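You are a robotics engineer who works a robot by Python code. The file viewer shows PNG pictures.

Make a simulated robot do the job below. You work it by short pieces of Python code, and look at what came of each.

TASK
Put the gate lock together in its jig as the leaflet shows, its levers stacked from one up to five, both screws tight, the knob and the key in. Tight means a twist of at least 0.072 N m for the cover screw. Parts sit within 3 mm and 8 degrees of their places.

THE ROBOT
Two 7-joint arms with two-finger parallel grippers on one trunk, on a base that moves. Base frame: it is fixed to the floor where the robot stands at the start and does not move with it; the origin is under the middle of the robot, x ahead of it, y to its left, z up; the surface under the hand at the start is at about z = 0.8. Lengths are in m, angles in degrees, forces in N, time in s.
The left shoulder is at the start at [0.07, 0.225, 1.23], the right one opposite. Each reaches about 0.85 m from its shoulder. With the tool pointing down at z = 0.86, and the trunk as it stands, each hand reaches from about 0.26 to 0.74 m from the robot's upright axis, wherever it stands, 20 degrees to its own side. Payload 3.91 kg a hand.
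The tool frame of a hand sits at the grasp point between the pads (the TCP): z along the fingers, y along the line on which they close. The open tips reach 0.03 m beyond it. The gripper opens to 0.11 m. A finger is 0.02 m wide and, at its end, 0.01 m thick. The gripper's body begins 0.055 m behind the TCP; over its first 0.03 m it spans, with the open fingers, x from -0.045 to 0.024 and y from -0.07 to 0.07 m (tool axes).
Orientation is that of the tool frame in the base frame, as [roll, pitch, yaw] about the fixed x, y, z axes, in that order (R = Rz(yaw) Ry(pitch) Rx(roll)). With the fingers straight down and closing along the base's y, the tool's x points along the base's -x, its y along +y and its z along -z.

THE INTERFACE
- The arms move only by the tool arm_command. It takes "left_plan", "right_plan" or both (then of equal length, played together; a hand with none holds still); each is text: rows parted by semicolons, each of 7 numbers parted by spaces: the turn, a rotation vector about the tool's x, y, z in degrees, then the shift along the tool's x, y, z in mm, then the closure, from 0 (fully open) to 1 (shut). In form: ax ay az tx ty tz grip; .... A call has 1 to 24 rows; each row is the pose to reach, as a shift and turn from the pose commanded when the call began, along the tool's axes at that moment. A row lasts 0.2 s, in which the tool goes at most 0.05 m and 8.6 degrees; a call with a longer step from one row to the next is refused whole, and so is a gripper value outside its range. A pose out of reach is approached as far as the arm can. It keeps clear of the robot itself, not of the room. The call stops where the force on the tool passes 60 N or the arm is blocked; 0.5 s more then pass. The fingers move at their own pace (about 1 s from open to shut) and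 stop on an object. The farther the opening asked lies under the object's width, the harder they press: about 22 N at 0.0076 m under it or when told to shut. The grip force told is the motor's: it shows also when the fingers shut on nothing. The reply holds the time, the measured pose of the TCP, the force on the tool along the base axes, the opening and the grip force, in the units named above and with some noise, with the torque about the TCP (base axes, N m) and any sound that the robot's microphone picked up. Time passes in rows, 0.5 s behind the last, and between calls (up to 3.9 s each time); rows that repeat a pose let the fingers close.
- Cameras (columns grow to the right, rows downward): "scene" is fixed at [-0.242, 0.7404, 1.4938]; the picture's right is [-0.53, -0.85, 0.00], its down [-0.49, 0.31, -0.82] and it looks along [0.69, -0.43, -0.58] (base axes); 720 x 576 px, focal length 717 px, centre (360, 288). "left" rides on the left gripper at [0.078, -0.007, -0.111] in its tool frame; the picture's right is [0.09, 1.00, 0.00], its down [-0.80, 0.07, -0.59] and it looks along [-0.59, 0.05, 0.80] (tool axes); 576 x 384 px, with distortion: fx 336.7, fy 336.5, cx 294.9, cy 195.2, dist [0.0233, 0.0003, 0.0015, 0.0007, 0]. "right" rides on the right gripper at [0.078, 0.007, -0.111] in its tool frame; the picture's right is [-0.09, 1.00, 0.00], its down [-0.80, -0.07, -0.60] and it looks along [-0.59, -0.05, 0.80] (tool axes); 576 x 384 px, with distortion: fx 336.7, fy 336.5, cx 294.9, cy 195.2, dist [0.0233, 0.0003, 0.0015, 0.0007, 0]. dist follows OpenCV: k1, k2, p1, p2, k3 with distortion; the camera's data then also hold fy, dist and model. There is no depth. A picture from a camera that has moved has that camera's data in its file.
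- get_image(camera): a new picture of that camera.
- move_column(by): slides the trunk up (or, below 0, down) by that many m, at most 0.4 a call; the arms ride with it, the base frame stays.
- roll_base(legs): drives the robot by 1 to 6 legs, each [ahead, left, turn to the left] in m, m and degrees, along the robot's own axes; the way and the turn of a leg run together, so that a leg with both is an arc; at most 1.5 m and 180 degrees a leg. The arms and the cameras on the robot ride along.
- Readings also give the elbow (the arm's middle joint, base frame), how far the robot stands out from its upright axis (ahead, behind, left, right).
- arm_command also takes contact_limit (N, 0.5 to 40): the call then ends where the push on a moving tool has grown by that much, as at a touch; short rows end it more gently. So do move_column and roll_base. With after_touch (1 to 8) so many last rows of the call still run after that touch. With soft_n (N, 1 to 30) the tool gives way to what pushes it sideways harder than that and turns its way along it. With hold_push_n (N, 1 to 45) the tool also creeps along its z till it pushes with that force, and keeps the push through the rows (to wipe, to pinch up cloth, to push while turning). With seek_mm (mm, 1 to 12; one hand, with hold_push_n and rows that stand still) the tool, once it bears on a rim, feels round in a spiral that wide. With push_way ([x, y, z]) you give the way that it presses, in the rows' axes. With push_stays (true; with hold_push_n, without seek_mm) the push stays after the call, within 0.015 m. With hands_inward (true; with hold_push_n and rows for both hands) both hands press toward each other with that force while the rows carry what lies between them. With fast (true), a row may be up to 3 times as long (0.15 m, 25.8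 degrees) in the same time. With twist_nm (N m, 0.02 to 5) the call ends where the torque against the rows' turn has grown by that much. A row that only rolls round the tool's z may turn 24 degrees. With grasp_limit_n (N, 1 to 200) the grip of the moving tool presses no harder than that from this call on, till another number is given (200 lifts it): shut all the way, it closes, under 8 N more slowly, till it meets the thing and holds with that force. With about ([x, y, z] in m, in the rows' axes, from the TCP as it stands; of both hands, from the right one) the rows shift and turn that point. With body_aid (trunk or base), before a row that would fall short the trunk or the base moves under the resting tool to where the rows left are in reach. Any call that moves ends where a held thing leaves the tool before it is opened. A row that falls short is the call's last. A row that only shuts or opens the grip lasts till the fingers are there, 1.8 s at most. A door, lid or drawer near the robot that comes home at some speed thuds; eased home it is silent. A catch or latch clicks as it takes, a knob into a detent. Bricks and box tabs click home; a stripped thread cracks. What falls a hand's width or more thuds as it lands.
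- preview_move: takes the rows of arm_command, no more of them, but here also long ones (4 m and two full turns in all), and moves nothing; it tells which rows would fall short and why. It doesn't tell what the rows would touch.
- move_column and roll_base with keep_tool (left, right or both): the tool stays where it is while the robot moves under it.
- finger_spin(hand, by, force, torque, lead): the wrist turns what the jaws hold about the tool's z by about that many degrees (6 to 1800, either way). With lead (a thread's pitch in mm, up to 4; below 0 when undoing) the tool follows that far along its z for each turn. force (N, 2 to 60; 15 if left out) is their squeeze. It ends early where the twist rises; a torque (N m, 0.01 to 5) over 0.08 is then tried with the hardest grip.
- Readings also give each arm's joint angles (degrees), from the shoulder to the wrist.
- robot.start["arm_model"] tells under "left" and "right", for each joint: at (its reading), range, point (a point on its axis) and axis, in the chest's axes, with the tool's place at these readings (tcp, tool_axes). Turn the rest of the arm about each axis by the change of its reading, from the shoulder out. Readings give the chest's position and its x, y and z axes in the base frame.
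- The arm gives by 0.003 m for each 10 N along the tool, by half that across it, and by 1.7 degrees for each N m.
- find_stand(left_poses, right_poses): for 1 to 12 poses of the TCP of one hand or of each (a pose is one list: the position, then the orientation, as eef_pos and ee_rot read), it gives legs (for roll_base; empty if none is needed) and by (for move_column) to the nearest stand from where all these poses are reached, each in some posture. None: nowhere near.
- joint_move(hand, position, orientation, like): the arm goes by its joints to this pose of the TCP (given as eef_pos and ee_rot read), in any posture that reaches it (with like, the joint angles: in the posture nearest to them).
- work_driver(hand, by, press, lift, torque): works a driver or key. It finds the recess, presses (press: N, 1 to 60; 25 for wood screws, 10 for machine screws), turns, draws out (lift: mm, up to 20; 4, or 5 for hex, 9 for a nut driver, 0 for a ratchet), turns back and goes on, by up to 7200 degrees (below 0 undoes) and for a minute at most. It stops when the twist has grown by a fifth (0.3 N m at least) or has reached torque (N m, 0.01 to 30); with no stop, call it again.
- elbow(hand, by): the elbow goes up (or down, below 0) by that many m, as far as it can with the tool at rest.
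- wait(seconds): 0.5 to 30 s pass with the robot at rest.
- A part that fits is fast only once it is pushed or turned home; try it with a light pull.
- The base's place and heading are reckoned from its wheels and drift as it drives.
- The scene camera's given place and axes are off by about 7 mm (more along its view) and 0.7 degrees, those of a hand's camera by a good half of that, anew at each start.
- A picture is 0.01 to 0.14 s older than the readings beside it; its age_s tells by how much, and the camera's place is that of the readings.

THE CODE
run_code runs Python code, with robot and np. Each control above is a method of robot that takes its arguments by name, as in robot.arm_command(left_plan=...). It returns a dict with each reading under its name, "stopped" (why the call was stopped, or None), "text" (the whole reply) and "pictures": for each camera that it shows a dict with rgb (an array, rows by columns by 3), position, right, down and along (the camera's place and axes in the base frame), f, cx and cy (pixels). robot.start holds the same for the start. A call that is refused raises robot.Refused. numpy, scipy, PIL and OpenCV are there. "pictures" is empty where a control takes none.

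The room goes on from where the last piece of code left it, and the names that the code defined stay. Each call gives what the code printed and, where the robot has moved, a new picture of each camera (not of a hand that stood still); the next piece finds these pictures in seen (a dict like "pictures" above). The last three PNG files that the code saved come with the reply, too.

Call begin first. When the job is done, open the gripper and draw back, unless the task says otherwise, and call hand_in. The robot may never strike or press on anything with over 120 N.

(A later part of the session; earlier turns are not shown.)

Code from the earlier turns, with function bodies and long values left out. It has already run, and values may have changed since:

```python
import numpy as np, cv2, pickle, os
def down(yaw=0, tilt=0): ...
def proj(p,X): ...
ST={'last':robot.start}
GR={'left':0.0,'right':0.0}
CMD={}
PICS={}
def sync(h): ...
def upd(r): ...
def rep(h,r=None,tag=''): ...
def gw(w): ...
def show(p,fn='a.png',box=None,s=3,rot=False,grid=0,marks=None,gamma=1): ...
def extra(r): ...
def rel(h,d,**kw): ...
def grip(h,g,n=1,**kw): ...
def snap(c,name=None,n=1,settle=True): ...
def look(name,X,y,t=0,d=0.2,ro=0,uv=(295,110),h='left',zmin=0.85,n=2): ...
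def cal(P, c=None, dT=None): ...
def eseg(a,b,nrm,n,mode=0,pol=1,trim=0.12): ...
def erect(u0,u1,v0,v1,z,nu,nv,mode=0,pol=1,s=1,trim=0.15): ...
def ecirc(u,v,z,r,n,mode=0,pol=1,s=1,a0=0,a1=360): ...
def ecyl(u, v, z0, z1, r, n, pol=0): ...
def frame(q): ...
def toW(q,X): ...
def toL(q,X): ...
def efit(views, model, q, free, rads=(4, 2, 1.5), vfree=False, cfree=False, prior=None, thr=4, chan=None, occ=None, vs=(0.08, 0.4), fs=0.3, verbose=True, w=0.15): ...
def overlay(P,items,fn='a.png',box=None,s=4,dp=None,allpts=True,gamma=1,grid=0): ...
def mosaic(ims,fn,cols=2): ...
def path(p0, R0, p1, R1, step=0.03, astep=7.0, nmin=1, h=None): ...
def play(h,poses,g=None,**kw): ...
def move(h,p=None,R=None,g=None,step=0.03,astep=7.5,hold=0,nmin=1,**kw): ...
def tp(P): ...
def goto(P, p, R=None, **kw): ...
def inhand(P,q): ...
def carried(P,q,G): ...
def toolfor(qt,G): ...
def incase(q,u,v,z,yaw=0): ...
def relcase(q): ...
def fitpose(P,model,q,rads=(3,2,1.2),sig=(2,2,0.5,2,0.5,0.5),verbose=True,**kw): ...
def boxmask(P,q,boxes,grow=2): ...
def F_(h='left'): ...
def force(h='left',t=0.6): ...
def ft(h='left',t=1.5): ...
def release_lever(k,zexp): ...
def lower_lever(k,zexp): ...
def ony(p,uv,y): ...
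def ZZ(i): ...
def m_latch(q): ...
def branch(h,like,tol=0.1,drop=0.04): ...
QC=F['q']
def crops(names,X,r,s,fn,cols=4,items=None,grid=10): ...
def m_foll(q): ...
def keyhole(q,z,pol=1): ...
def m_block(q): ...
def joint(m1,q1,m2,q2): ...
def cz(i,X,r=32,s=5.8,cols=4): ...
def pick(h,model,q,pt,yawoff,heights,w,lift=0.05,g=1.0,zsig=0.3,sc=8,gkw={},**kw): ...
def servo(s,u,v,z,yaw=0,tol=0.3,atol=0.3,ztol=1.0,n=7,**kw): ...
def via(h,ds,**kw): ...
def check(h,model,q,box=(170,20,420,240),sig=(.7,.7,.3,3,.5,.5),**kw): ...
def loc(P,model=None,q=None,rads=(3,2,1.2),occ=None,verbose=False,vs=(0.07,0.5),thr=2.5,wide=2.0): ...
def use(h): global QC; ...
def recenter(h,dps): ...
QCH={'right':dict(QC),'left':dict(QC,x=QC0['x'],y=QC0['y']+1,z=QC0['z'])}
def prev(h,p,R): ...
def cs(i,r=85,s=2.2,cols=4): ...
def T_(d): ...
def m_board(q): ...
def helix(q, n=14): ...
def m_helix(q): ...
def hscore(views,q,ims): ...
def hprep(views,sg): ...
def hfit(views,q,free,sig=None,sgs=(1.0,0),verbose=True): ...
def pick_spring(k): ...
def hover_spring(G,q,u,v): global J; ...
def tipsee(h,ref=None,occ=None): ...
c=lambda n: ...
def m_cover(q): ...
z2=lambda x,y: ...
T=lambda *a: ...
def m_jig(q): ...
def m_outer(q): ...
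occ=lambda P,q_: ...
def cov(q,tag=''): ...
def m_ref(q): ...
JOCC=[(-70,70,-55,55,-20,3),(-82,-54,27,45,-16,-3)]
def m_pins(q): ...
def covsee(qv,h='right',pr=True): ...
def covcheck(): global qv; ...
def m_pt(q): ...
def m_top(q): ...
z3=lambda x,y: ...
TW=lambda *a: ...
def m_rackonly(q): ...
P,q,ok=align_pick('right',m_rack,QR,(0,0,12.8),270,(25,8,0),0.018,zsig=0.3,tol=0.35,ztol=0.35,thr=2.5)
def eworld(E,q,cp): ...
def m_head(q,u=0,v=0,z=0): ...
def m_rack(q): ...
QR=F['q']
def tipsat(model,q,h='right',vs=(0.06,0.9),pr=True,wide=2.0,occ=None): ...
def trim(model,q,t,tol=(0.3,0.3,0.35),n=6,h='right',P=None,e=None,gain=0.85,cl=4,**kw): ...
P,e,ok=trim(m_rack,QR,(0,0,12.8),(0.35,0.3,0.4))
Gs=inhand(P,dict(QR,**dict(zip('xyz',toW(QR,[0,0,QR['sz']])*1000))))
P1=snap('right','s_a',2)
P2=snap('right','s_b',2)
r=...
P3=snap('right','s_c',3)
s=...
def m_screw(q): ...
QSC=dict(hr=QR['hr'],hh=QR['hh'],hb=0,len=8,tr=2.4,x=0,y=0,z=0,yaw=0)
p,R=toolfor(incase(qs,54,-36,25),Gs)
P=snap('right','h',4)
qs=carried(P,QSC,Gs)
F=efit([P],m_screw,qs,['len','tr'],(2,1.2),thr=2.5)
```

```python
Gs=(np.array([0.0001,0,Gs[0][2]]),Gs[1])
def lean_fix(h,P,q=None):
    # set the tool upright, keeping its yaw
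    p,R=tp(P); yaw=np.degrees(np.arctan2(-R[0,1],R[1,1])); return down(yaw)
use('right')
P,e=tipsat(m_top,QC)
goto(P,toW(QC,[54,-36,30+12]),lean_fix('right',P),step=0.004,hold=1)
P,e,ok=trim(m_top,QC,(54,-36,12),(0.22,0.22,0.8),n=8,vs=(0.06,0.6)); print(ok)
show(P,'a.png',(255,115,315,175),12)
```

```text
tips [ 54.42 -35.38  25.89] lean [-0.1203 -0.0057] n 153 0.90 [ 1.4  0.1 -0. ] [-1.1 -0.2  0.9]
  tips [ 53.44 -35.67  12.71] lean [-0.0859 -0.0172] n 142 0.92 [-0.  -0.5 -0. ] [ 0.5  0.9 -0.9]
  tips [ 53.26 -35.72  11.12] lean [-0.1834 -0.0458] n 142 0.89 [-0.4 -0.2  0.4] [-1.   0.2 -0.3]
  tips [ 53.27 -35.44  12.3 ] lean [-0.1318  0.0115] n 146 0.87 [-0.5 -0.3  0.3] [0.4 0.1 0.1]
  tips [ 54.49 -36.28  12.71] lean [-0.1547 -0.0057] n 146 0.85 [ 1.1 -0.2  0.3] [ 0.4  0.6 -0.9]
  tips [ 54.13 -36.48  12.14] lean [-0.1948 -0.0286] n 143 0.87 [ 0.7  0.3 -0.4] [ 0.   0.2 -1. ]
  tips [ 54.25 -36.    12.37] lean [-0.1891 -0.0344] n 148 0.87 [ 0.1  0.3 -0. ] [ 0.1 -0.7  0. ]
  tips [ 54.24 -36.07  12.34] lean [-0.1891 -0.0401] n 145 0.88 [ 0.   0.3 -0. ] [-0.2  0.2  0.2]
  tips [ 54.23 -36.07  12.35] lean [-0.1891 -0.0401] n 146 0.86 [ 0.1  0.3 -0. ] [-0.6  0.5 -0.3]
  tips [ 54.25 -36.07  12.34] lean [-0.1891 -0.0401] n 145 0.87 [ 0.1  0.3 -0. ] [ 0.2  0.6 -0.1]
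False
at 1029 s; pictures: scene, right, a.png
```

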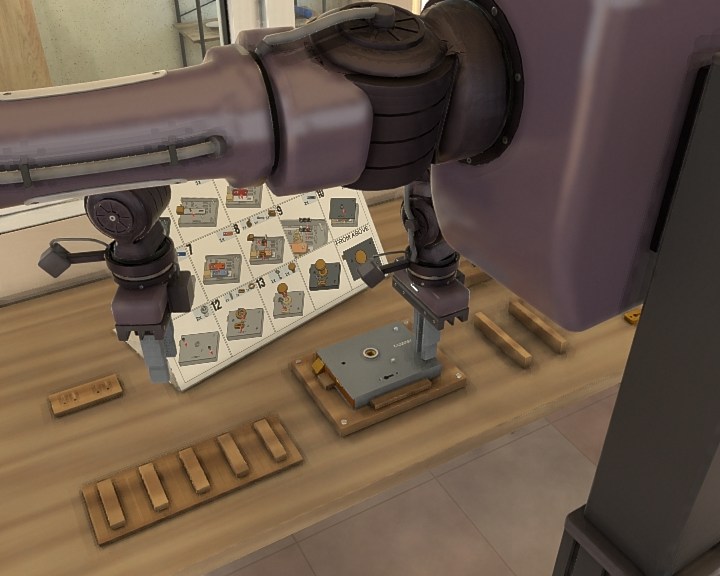

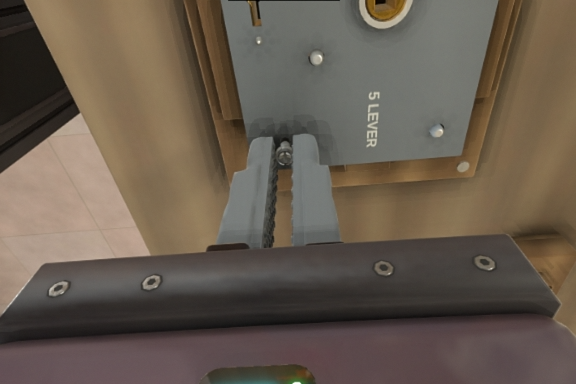

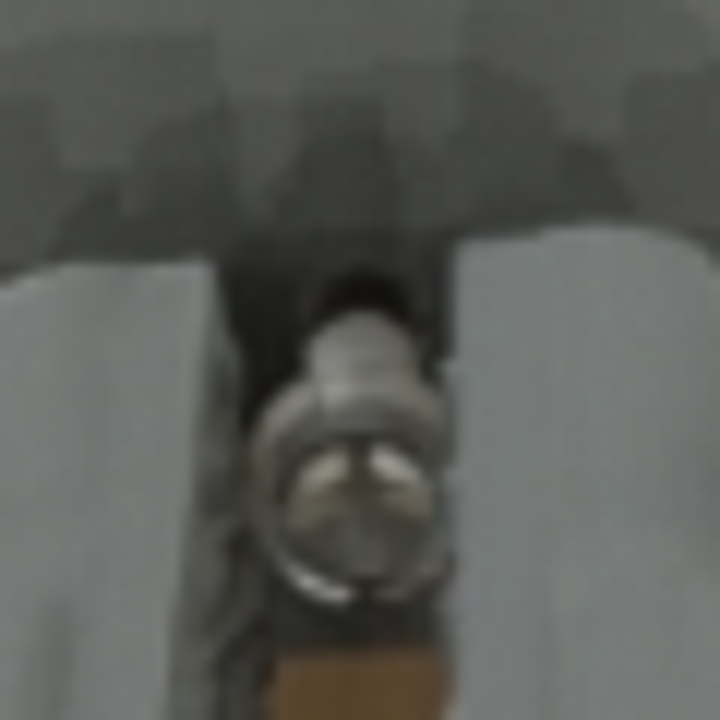

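```python
def step(dz,cl=2.5,d=(0,0),st=0.0005):
    r=rel('right',frame(QC)[1]@np.array([d[0],d[1],dz])/1000,step=st,contact_limit=cl,hold=1)
    print('stop' if r['stopped'] else 'free',extra(r) if r['stopped'] and 0 else '',{k:v for k,v in r.items() if 'sound' in k or 'heard' in k})
    P,e=tipsat(m_top,QC,vs=(0.06,0.6)); return P,e,bool(r['stopped'])
P1,e,st=step(-2.2,d=(-0.15,0))
if not st and abs(e[0]-54)<0.5 and abs(e[1]+36)<0.5:
    P2,e,st=step(-3.0)
else: P2=P1
print(ft('right'))
mosaic([show(P,None,(255,115,315,175),12) for P in (P1,P2)],'a.png',2)
```

```text
free  {}
  tips [ 53.57 -35.23  10.14] lean [-0.1203 -0.0458] n 144 0.88 [-0.3  0.4  0.3] [ 0.4 -0.5  0.4]
(array([-0.5, -0.3,  0. ]), array([ 0.01, -0.02, -0.04]))
at 1033 s; pictures: scene, a.png
```

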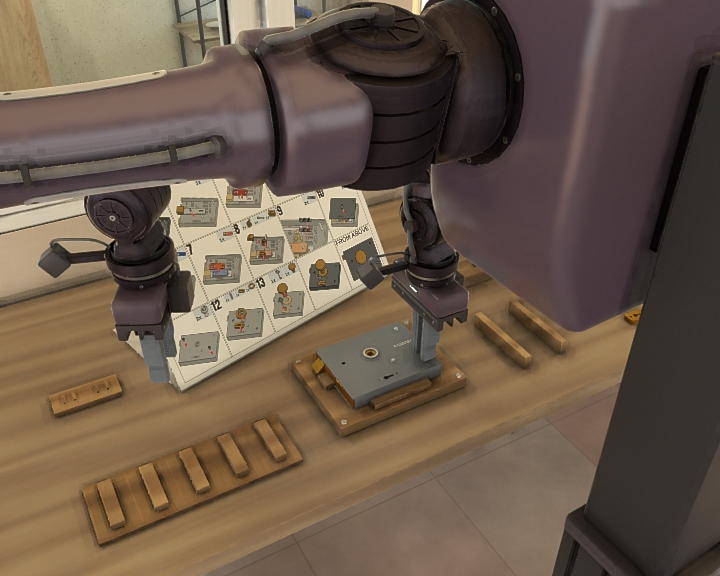

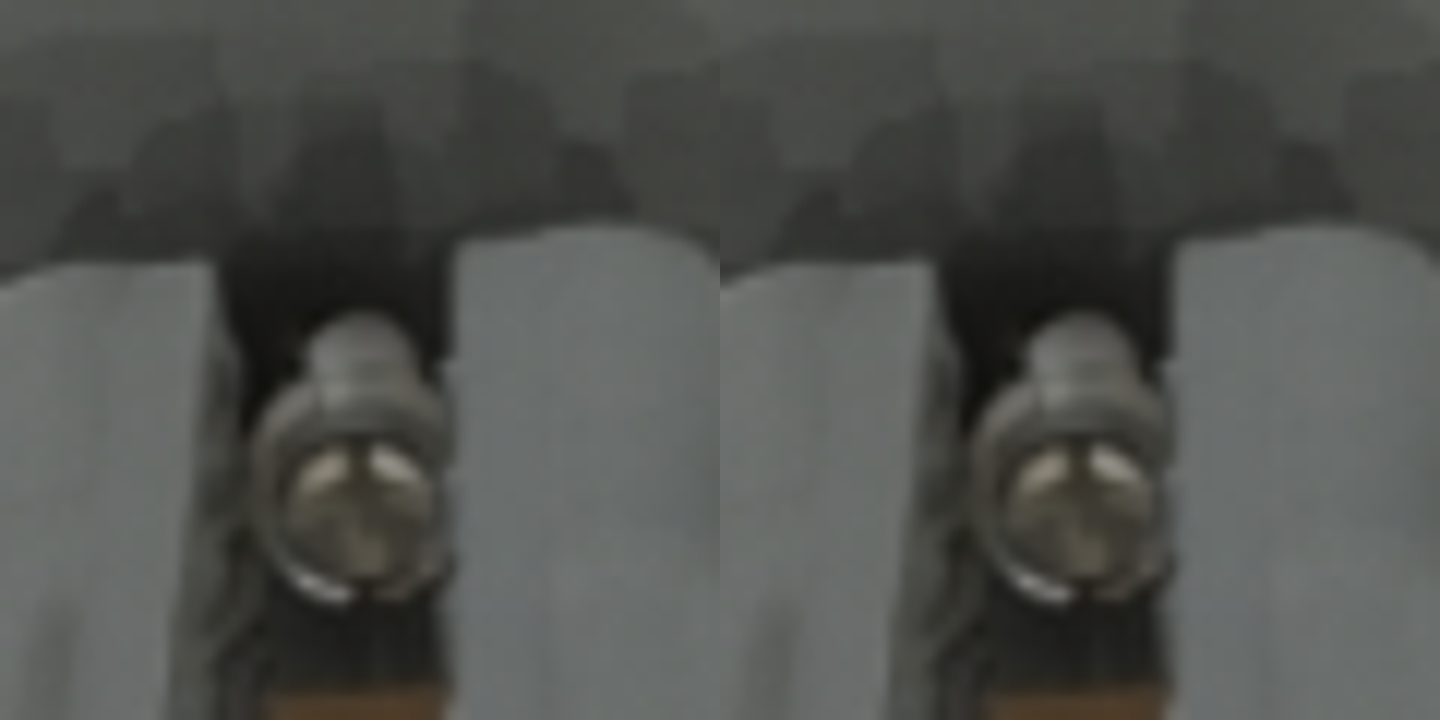

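```python
def redo(h,q,d,up=3.0,cl=3,st=0.001):
    sync(h); p,R=CMD[h]; Rq=frame(q)[1]; d=np.array(d,float)
    a=p+Rq@np.array([d[0],d[1],max(d[2],0)+up])/1000; b=p+Rq@d/1000
    ps=path(p,R,a,R,0.002,7,2)+[(a,R)]+path(a,R,b,R,st,7,2)+[(b,R)]
    r=play(h,ps,contact_limit=cl) if cl else play(h,ps); sync(h); return r
def trim2(model,q,t,tol=(0.25,0.25,0.5),n=5,h='right',e=None,up=3.0,cl=3,**kw):
    P=None
    if e is None: P,e=tipsat(model,q,h,**kw)
    for i in range(n):
        d=np.array(t)-e
        if P is not None and i>0 and (np.abs(d)<tol).all(): return P,e,True
        r=redo(h,q,d,up,cl); P,e=tipsat(model,q,h,**kw)
        if r['stopped']: print('stopped'); return P,e,False
    return P,e,bool((np.abs(np.array(t)-e)<tol).all())
P,e,ok=trim2(m_top,QC,(54,-36,10.4),(0.2,0.2,0.6),e=e,vs=(0.06,0.6),cl=None); print(ok)
```

```text
tips [ 53.93 -36.24  10.7 ] lean [-0.1662 -0.0745] n 141 0.86 [ 0.   0.9 -0.2] [-0.3  0.  -0.9]
  tips [ 54.16 -36.22  10.38] lean [-0.1662 -0.0745] n 144 0.87 [ 0.   0.9 -0.2] [ 0.  -0.4  0.8]
  tips [ 53.61 -36.58  10.22] lean [-0.1719 -0.0688] n 142 0.88 [ 0.   0.9 -0.2] [-1.2 -0.4 -0.3]
  tips [ 53.96 -35.42  10.01] lean [-0.1031 -0.0286] n 142 0.86 [ 1.2 -0.3  0.2] [-0.3 -0.6  0. ]
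  tips [ 54.18 -36.05  10.6 ] lean [-0.1375 -0.0344] n 145 0.83 [ 0.4 -0.4  0.5] [-0.2  0.6 -0.6]
True
at 1043 s; pictures: scene
```

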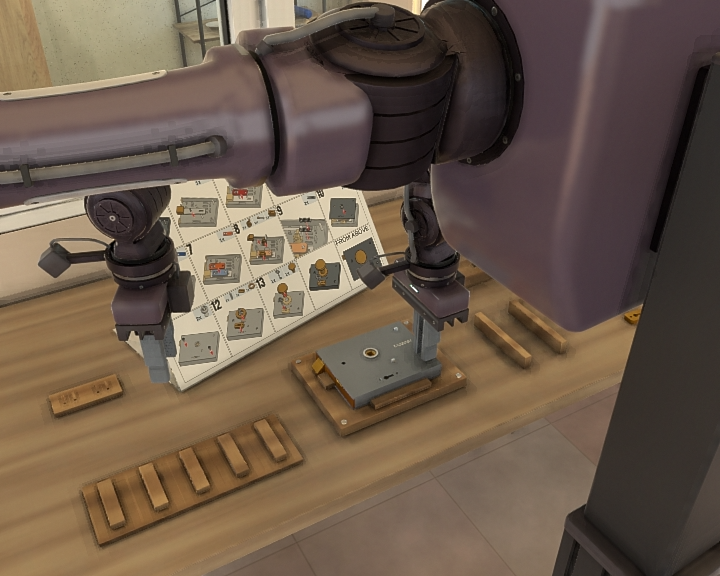

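```python
P1,e,st=step(-4.2)
print(ft('right'))
show(P1,'a.png',(255,115,315,175),12)
```

```text
free  {}
  tips [ 54.03 -36.29   5.9 ] lean [-0.3151  0.0401] n 145 0.88 [ 0.1 -0.8 -0.1] [ 0.8  2.6 -0.4]
(array([0.9, 3.1, 0.5]), array([ 0.07, -0.04,  0.01]))
at 1048 s; pictures: scene, right, a.png
```

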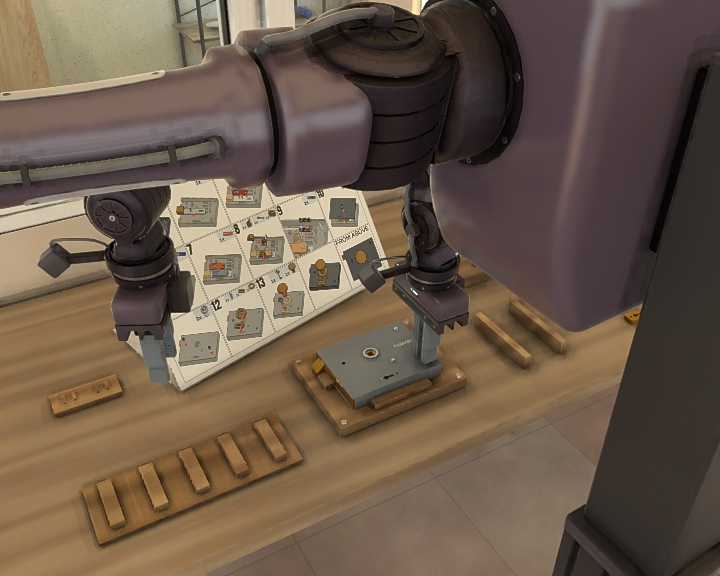

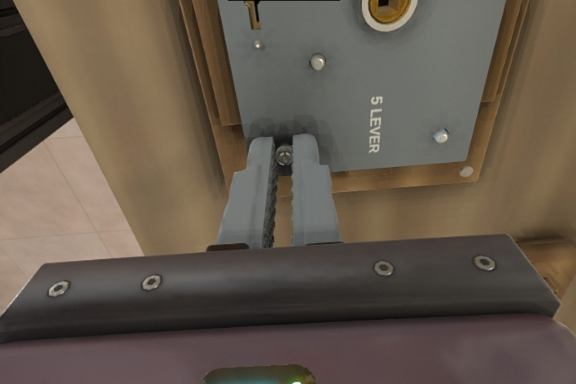

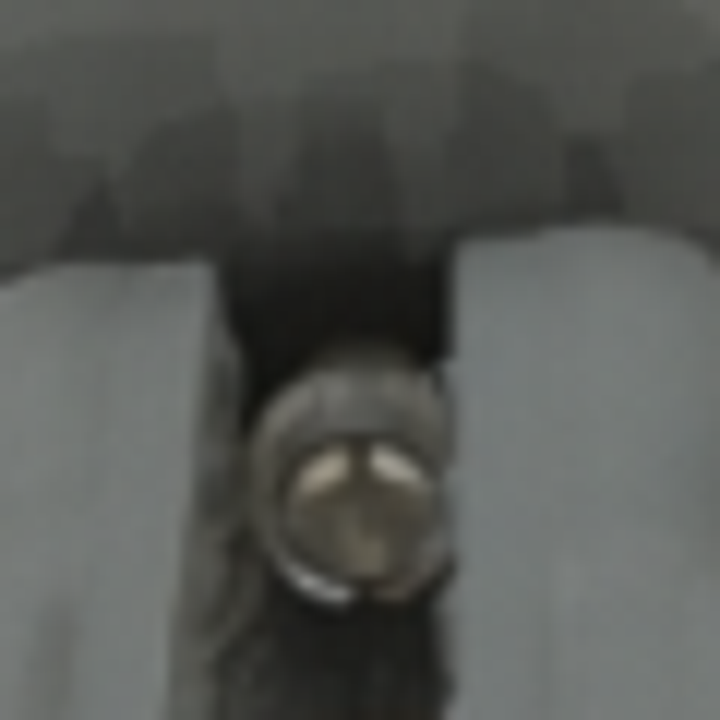

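```python
def relax(h='right',k=0.15,fz=None,n=3,tol=0.9):
    for i in range(n):
        f=force(h,0.8); d=np.array([f[0]*k,f[1]*k,0 if fz is None else (f[2]-fz)*0.28])
        if np.abs(f[:2]).max()<tol and (fz is None or abs(f[2]-fz)<0.8): break
        rel(h,d/1000,hold=1)
    else: f=force(h,0.8)
    print('  force',f); return f
relax()
P1,e,st=step(-1.5,cl=2.5,st=0.0003)
print(ft('right'))
show(P1,'a.png',(255,115,315,175),12)
```

```text
force [-0.5  0.1 -1.8]
free  {}
  tips [ 53.96 -36.05   4.92] lean [-0.0344  0.4469] n 138 0.91 [ 0.5 -0.1 -0.2] [-0.7  0.4 -0.7]
(array([ 0. ,  0.6, -1.3]), array([0.01, 0.05, 0.01]))
at 1054 s; pictures: scene, a.png
```

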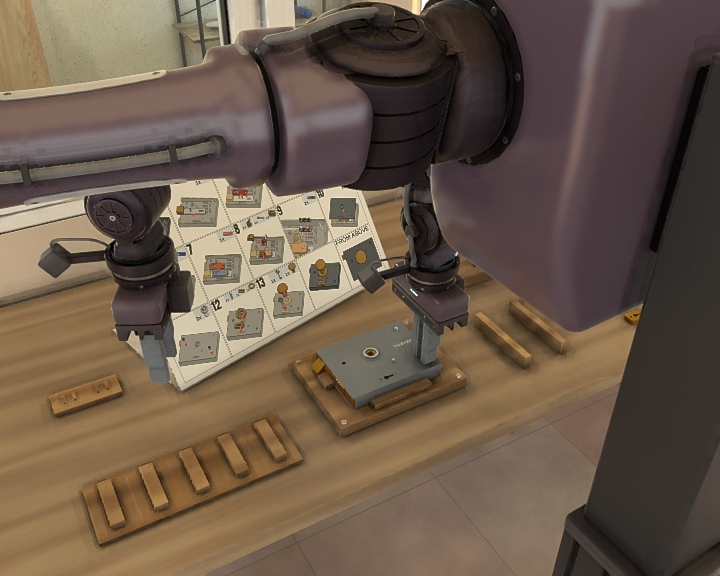

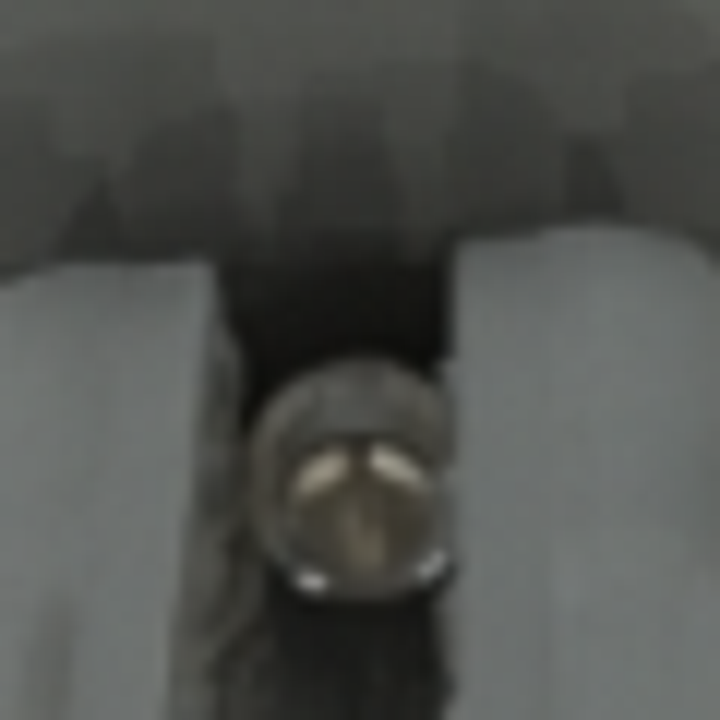

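```python
P1,e,st=step(-2.0,cl=4,st=0.0003)
print(ft('right')); print(extra(ST['last']))
show(P1,'a.png',(255,115,315,175),12)
```

```text
stop  {}
  tips [ 53.97 -36.05   4.89] lean [-0.0286  0.4183] n 135 0.90 [ 0.6 -0.1 -0.3] [-1.3  0.8 -0.5]
(array([-1.8,  0.9, -1.2]), array([0.04, 0.08, 0.  ]))
[]
at 1058 s; pictures: scene, a.png
```

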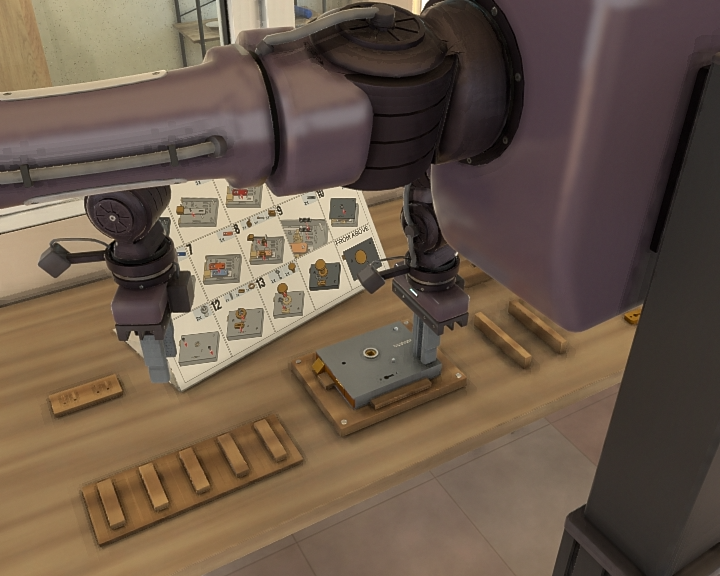

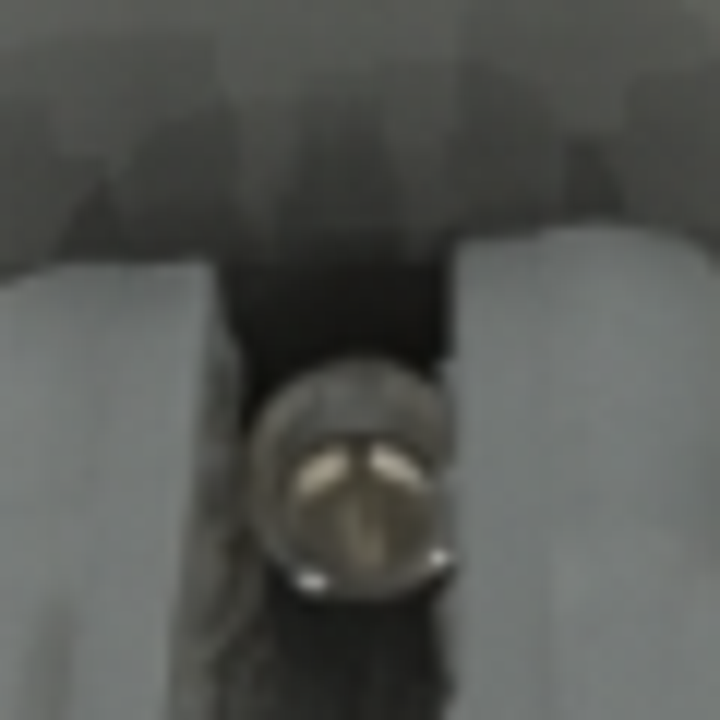

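```python
relax(fz=1.5)
def spin(by,force_=15,torque=None,lead=0.8):
    kw=dict(hand='right',by=by,force=force_,lead=lead)
    if torque: kw['torque']=torque
    t0=ST['last'].get('clock')
    r=upd(robot.finger_spin(**kw)); sync('right'); print(extra(r),r['stopped']); rep('right'); print(r['right_joint angles'])
    GR['right']=gw(r['right_grip_width']); return r
r=spin(360,15,0.06)
P,e=tipsat(m_top,QC,vs=(0.06,0.6)); show(P,'a.png',(245,110,325,190),9)
```

```text
force [-0.8 -0.3  2. ]
['fingers rolled: 360.0', 'strokes: 3'] None
 right pos [0.3633, 0.2626, 0.8716] rot [-179.4, -0.1, -92.1] F [-1.4, -0.5, -0.1] T [-0.01, 0.0, 0.0] w 0.0154 gf 0.0 stop None {}
[57.9, 14.7, -97.2, 106.1, -83.9, -34.8, 93.8]
  tips [ 55.4  -35.58   3.86] lean [0.1089 0.6246] n 84 0.80 [ 0.7 -0.7  0. ] [-0.5 -0.3 -1.1]
at 1080 s; pictures: scene, right, a.png
```

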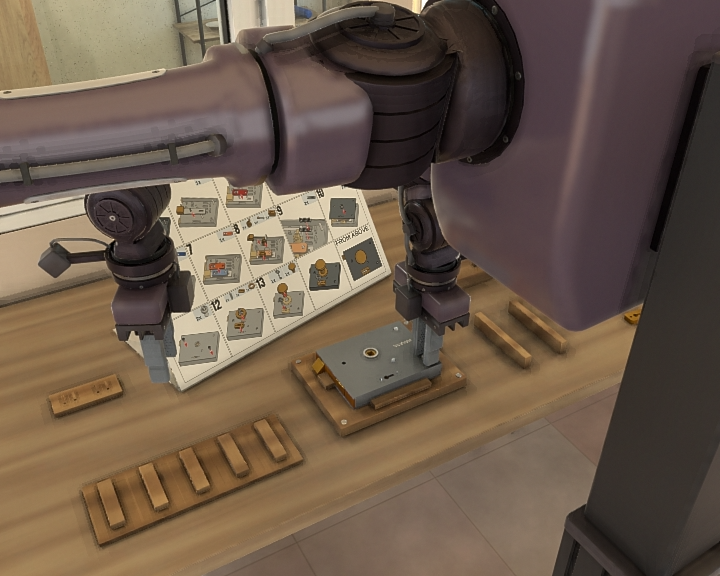

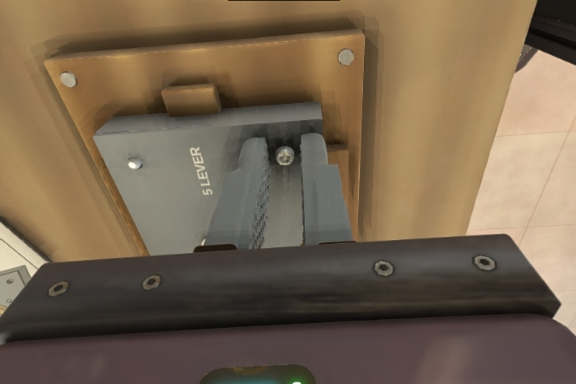

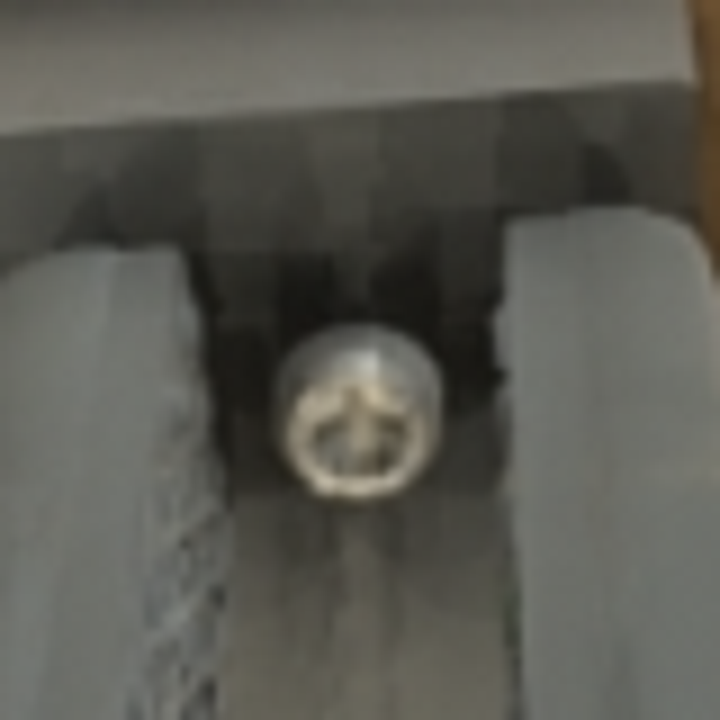

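```python
def m_cov2(q):
    L,W=q['L'],q['W']; E=m_cover(q)
    keep=np.ones(len(E),bool)
    for u,v in q.get('hid',()): keep&=np.hypot(E[:,0]-u,E[:,1]-v)>4
    return np.vstack([E[keep],erect(-L,L,-W,W,0,26,20,3,0,1,.04)])
for h in QCH: QCH[h]['hid']=((54,-36),)
use('right')
P=PICS['h']
F=loc(P,model=m_jig,occ=lambda P_,q_:boxmask(P,QC,JOCC,1),verbose=True)
q=fitpose(P,m_cov2,QC,sig=(1,1,.1,1,.1,.1)); print('cover vs jig',relcase(q))
p,R=tp(P); print('tips',toL(q,p+R[:,2]*.03))
def headfit(P,q,u,v,z,free=('x','y','z'),sig=(.1,.1,3)):
    o=toW(q,[u,v,z])*1000; qh=dict(QSC,x=o[0],y=o[1],z=o[2],yaw=q['yaw'],rx=0,ry=0,hp=0)
    F=efit(P if isinstance(P,list) else [P],m_head,qh,list(free),(2,1.2),prior={k:(qh[k],s) for k,s in zip(free,sig)},thr=2.5)
    print('head',toL(q,frame(F['q'])[0]).round(2)); return F['q']
qh=headfit(P,q,54,-36,3)
overlay(P,[(m_jig,QC),(m_cov2,q),(m_head,qh)],'a.png',(30,20,400,240),4.4)
```

```text
Traceback (most recent call last):
  File "code148", line 9, in <module>
    F=loc(P,model=m_jig,occ=lambda P_,q_:boxmask(P,QC,JOCC,1),verbose=True)
TypeError: float() argument must be a string or a real number, not 'tuple'
at 1080 s; pictures: none, as the robot has not moved
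```

```python
for h in QCH: QCH[h].pop('hid',None)
use('right')
HID=[(54,-36)]
def m_cov2(q):
    L,W=q['L'],q['W']; E=m_cover(q)
    keep=np.ones(len(E),bool)
    for u,v in HID: keep&=np.hypot(E[:,0]-u,E[:,1]-v)>4
    return np.vstack([E[keep],erect(-L,L,-W,W,0,26,20,3,0,1,.04)])
P=PICS['h']
F=loc(P,model=m_jig,occ=lambda P_,q_:boxmask(P,QC,JOCC,1),verbose=True)
q=fitpose(P,m_cov2,QC,sig=(1,1,.1,1,.1,.1)); print('cover vs jig',relcase(q))
p,R=tp(P); print('tips',toL(q,p+R[:,2]*.03))
def headfit(P,q,u,v,z,free=('x','y','z'),sig=(.1,.1,3)):
    o=toW(q,[u,v,z])*1000; qh=dict(QSC,x=o[0],y=o[1],z=o[2],yaw=q['yaw'],rx=0,ry=0,hp=0)
    F=efit(P if isinstance(P,list) else [P],m_head,qh,list(free),(2,1.2),prior={k:(qh[k],s) for k,s in zip(free,sig)},thr=2.5)
    print('head',toL(q,frame(F['q'])[0]).round(2)); return F['q']
qh=headfit(P,q,54,-36,3)
overlay(P,[(m_jig,QC),(m_cov2,q),(m_head,qh)],'a.png',(30,20,400,240),4.4)
```

```text
loc n 58 med 0.19 inl 0.88 [-0.05 -0.04 -0.04  0.65 -0.7   0.09]
n 38 med 0.08 inl 0.89 x=402.27(0.16) y=314.94(0.11) z=837.60(0.10) yaw=-1.98(0.14) rx=0.00(0.10) ry=0.00(0.10) 
cover vs jig [ 0.67 -0.08 -0.    0.27  0.    0.  ]
tips [ 54.5732 -35.7538   3.9072]
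n 28 med 0.26 inl 0.71 x=364.50(0.08) y=262.20(0.10) z=839.47(0.28) 
head [ 54.01 -35.93   1.88]
at 1080 s; pictures: a.png
```

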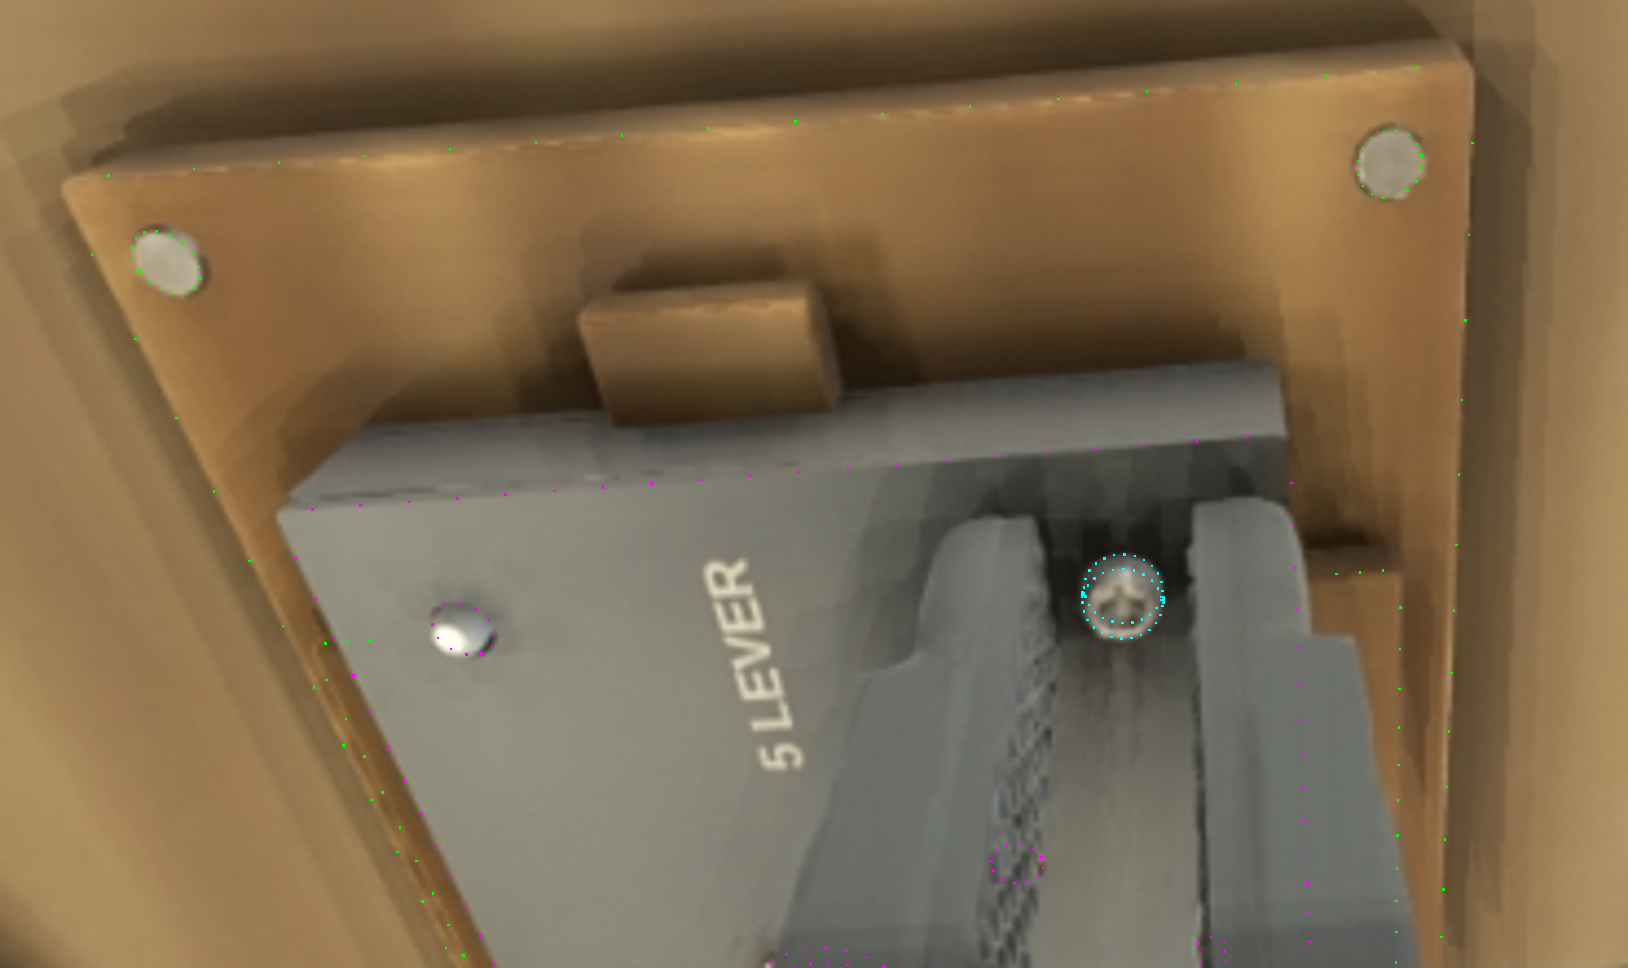

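```python
rel('right',[0,0,0.012],step=0.003); rel('right',[0,0,0.035],g=0.0)
def headviews(u,v,specs,z0):
    names=[]
    for k,(yaw,tilt) in enumerate(specs):
        n='w%d'%k; PICS.pop(n,None)
        look(n,toW(QC,[u,v,3]),yaw,tilt,0.15,0,uv=(295,95),h='right',zmin=0.885,n=3)
        if n in PICS: names.append(n)
    V=[PICS[n] for n in names]
    for P in V: loc(P,model=m_cov2,verbose=True)
    qh=headfit(V,QC,u,v,z0,sig=(.4,.4,3))
    ims=[]
    for P in V:
        a,b=proj(cal(P),toW(QC,[u,v,3])); ims.append(overlay(P,[(m_head,qh),(m_cov2,QC)],None,(a-35,b-35,a+35,b+35),8))
    mosaic(ims,'a.png',3); return qh
qh=headviews(54,-36,[(90,-35),(180,-25),(270,-10)],2.5)
```

```text
w0 [0.3668 0.2683 0.9153] [65.1, 44.9, -108.6, 124.8, -31.7, -20.9, 58.5] [0.0922, 0.262, 1.3179]
w1 [0.3521 0.2656 0.9164] [86.6, 8.0, -117.8, 102.7, -61.8, 15.6, 3.5] [0.0924, 0.262, 1.3214]
w2 [0.3617 0.2412 0.9163] [101.0, -7.5, -128.4, 114.3, -57.8, -0.7, -63.7] [0.0925, 0.2625, 1.3215]
loc n 169 med 0.14 inl 0.92 [ 0.01  0.02 -0.05 -0.26 -0.2   0.33]
loc n 65 med 0.19 inl 0.89 [ 0.01 -0.02 -0.06  0.19  0.74 -0.23]
loc n 38 med 0.21 inl 0.87 [ 0.02  0.04 -0.05 -0.81  0.14 -0.21]
n 81 med 0.12 inl 0.91 x=364.41(0.07) y=262.90(0.07) z=839.78(0.11) 
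head [ 54.15 -35.87   2.18]
at 1092 s; pictures: scene, right, a.png
```

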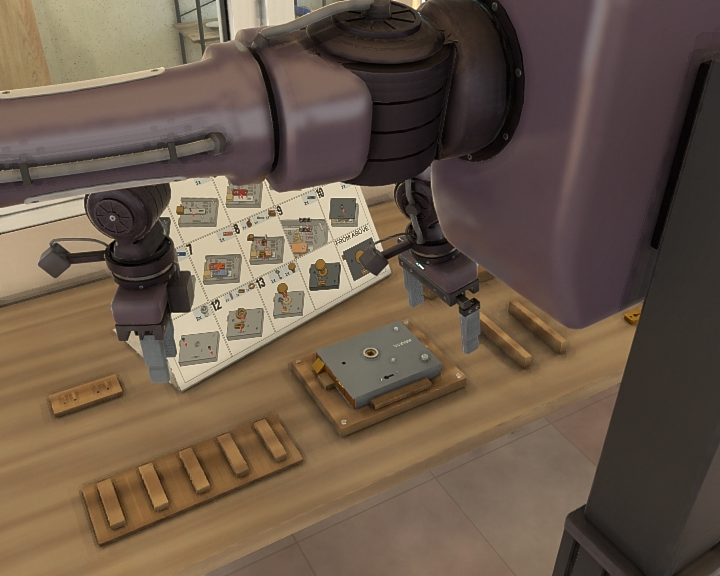

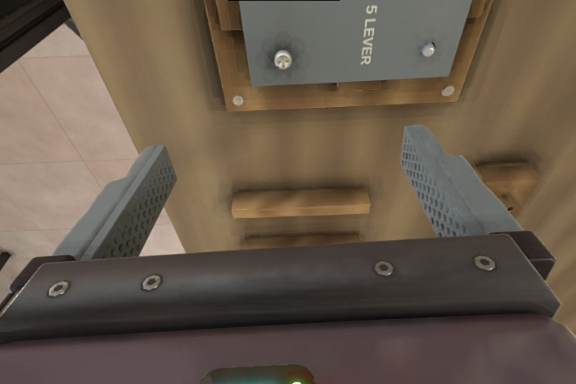

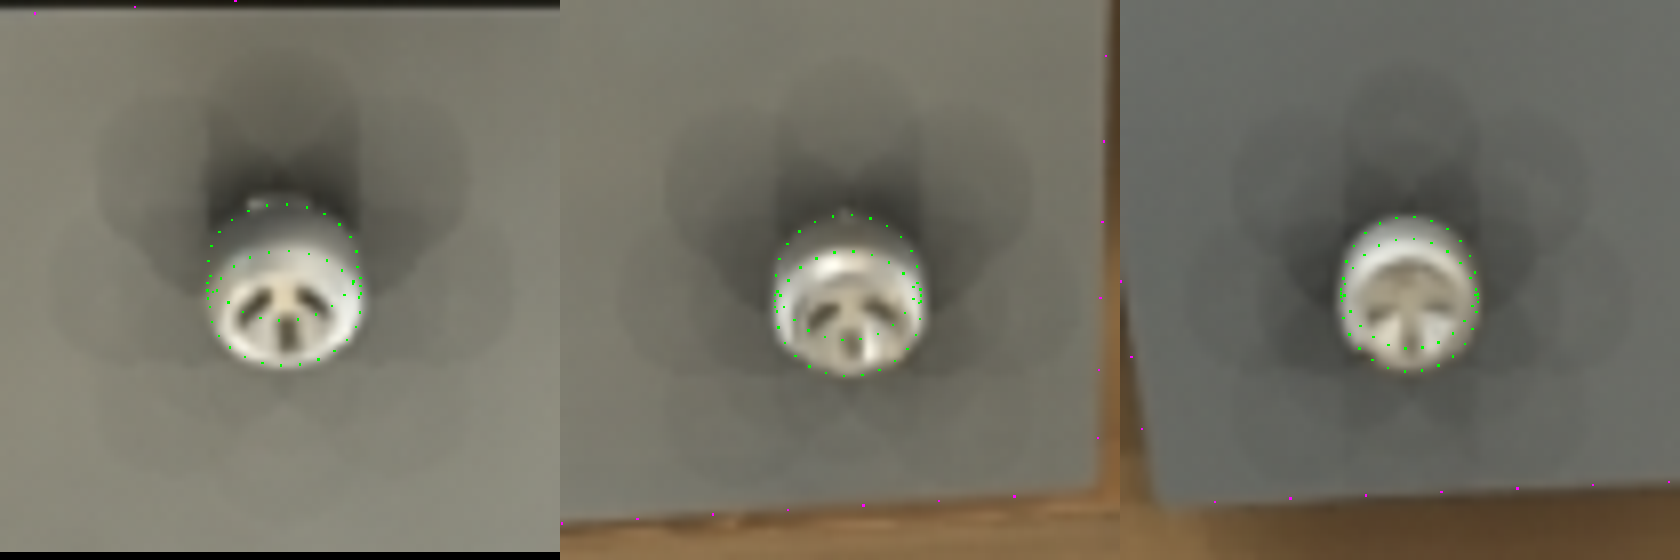

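```python
V=[PICS['w%d'%k] for k in range(3)]
US=[1]
def m_rack(q):
    o=[m_rackonly(q),eseg((q['r0'],-q['rw'],0),(q['r0'],q['rw'],0),(-1,0,0),10,3,-1,.06)]
    for u in US: o.append(m_head(q,u*q['du'],0,q['sz']))
    for u in (0,1): o.append(ecyl(u*q['du'],0,2,q['sz']-3,q['sr'],4,0))
    return np.vstack(o)
move('right',[0.45,0.17,0.93],down(268),g=gw(0.018))
u2=QR['du']
move('right',toW(QR,[u2,0,30+12.8+25]),down(QR['yaw']+270))
P,e=tipsat(m_rack,QR)
goto(P,toW(QR,[u2,0,30+12.8+8]),down(QR['yaw']+270),step=0.005,hold=1)
P,e=tipsat(m_rack,QR)
P,e,ok=trim(m_rack,QR,(u2,0,13.0),(0.3,0.3,0.35),P=P,e=e,gain=0.95,n=8); print(ok)
overlay(P,[(m_rack,QR)],'a.png',(170,0,420,260),5)
```

```text
tips [41.37 -1.38 39.85] lean [ 0.1318 -0.1719] n 72 0.92 [-0.6 -0.7  0.4] [ 0.1 -0.3 -0.2]
  tips [39.17 -0.49 21.23] lean [ 0.1203 -0.0917] n 75 0.95 [-0.4 -0.8  1. ] [-0.3  0.2 -0.5]
  tips [39.31  0.56 12.66] lean [ 0.1031 -0.0917] n 66 0.94 [-0.1 -1.   0.5] [-0.4 -0.1 -0.1]
  tips [39.29  0.03 12.87] lean [ 0.149  -0.0401] n 72 0.88 [-0.4 -0.6  0.7] [ 0.1 -0.6  0. ]
  tips [40.66 -0.01 13.13] lean [ 0.1375 -0.0974] n 72 0.90 [-0.6 -0.7  0.7] [ 0.   0.2 -1.4]
  tips [39.57 -0.64 13.16] lean [ 0.1432 -0.1031] n 75 0.93 [ 0.3 -0.8  0.7] [ 0.6  0.5 -0.1]
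  tips [40.09 -0.23 12.66] lean [ 0.1318 -0.0516] n 73 0.86 [-0.1 -0.2 -0. ] [-0.2  0.1  0.2]
True
at 1104 s; pictures: scene, right, a.png
```

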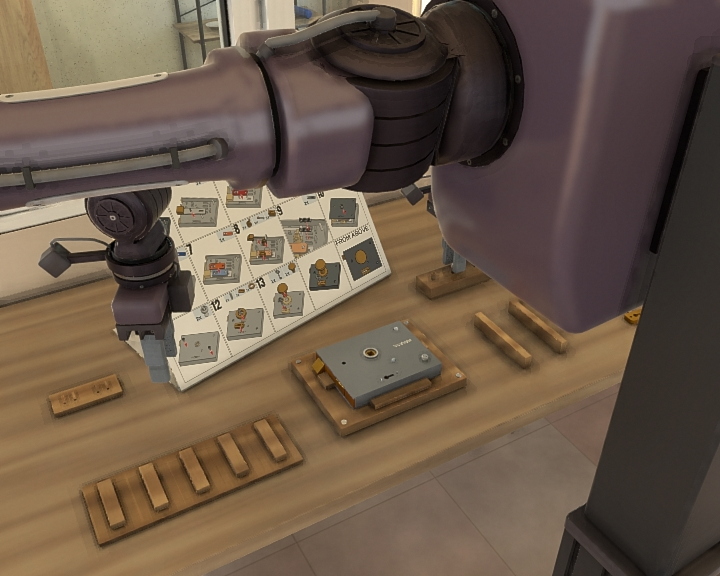

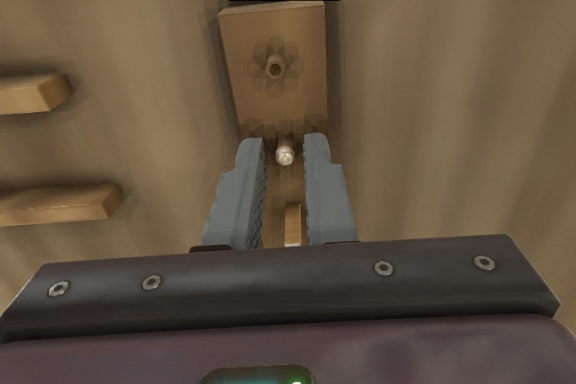

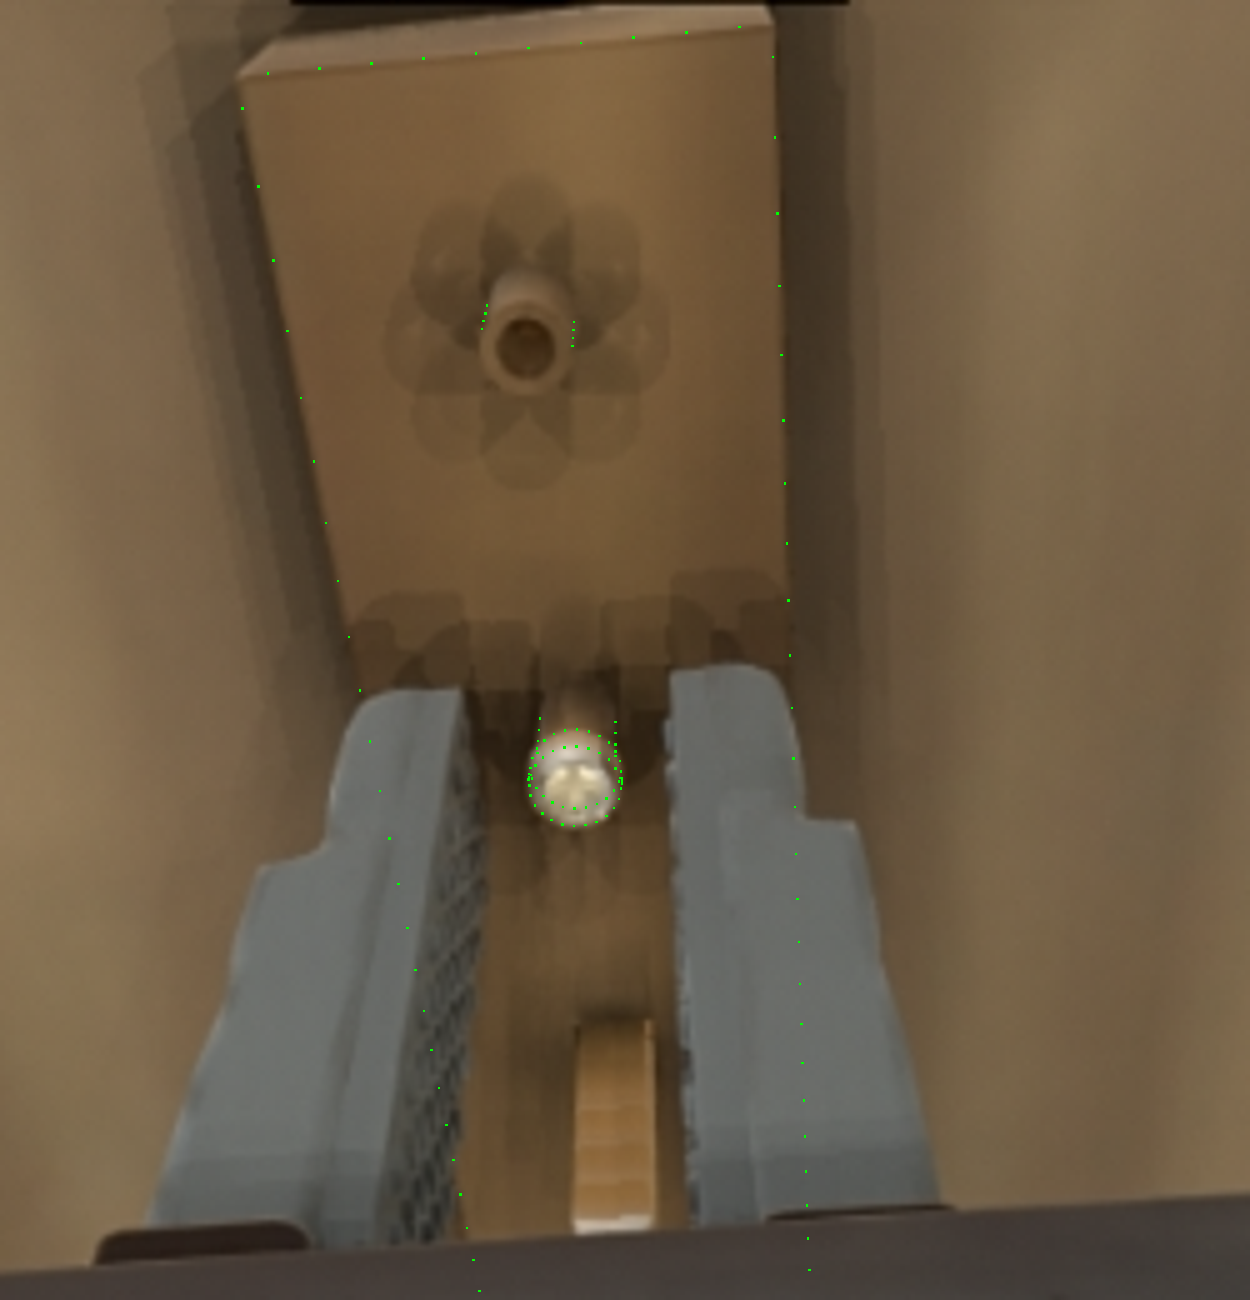

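```python
Gs=inhand(P,dict(QR,**dict(zip('xyz',toW(QR,[u2,0,QR['sz']])*1000)))); print(Gs[0]*1000)
grip('right',1.0,6); rep('right')
P1=snap('right','s_a',2)
r=rel('right',[0,0,0.004],step=0.001,contact_limit=4); rep('right')
if not r['stopped']:
    r=rel('right',[0,0,0.016],step=0.002,contact_limit=4); rep('right')
P2=snap('right','s_c',3)
if not r['stopped'] and r['right_grip_width']>0.007:
    rel('right',[0,0,0.035])
    move('right',[0.45,0.22,0.92],down(180),step=0.025)
    move('right',toW(QC,[-48,12,30+25]),down(QC['yaw']+90),step=0.02)
    P,e=tipsat(m_cov2,QC,vs=(0.06,0.7))
    goto(P,toW(QC,[-48,12,30+12]),down(QC['yaw']+90),step=0.004,hold=1)
    P,e=tipsat(m_cov2,QC,vs=(0.06,0.7))
    overlay(P,[(m_cov2,QC)],'b.png',(0,0,576,260),2.8)
mosaic([show(P_,None,(255,120,315,180),10) for P_ in (P1,P2,P)],'a.png',3)
```

```text
[ 0.2616  0.2293 30.5754]
 right pos [0.5329, 0.0803, 0.8643] rot [-179.8, 0.1, 87.5] F [-1.2, 0.9, 0.7] T [0.03, 0.05, 0.03] w 0.0081 gf 22.1 stop None {}
 right pos [0.5323, 0.0815, 0.8674] rot [-179.8, 0.1, 87.7] F [-0.3, 2.0, -1.0] T [0.08, 0.04, 0.01] w 0.0081 gf 22.3 stop None {}
 right pos [0.5328, 0.08, 0.8832] rot [-179.9, 0.2, 87.7] F [-1.1, 0.4, -0.2] T [-0.01, -0.03, 0.0] w 0.0081 gf 21.6 stop None {}
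  tips [-47.94  14.91  24.99] lean [-0.1089  0.1375] n 114 0.95 [0.2 0.1 0.4] [ 0.1  0.9 -0.3]
  tips [-47.71  11.13  13.28] lean [ 0.2636 -0.2063] n 119 0.88 [-0.5  0.6  0.2] [0.  0.3 0. ]
at 1120 s; pictures: scene, right, b.png, a.png
```

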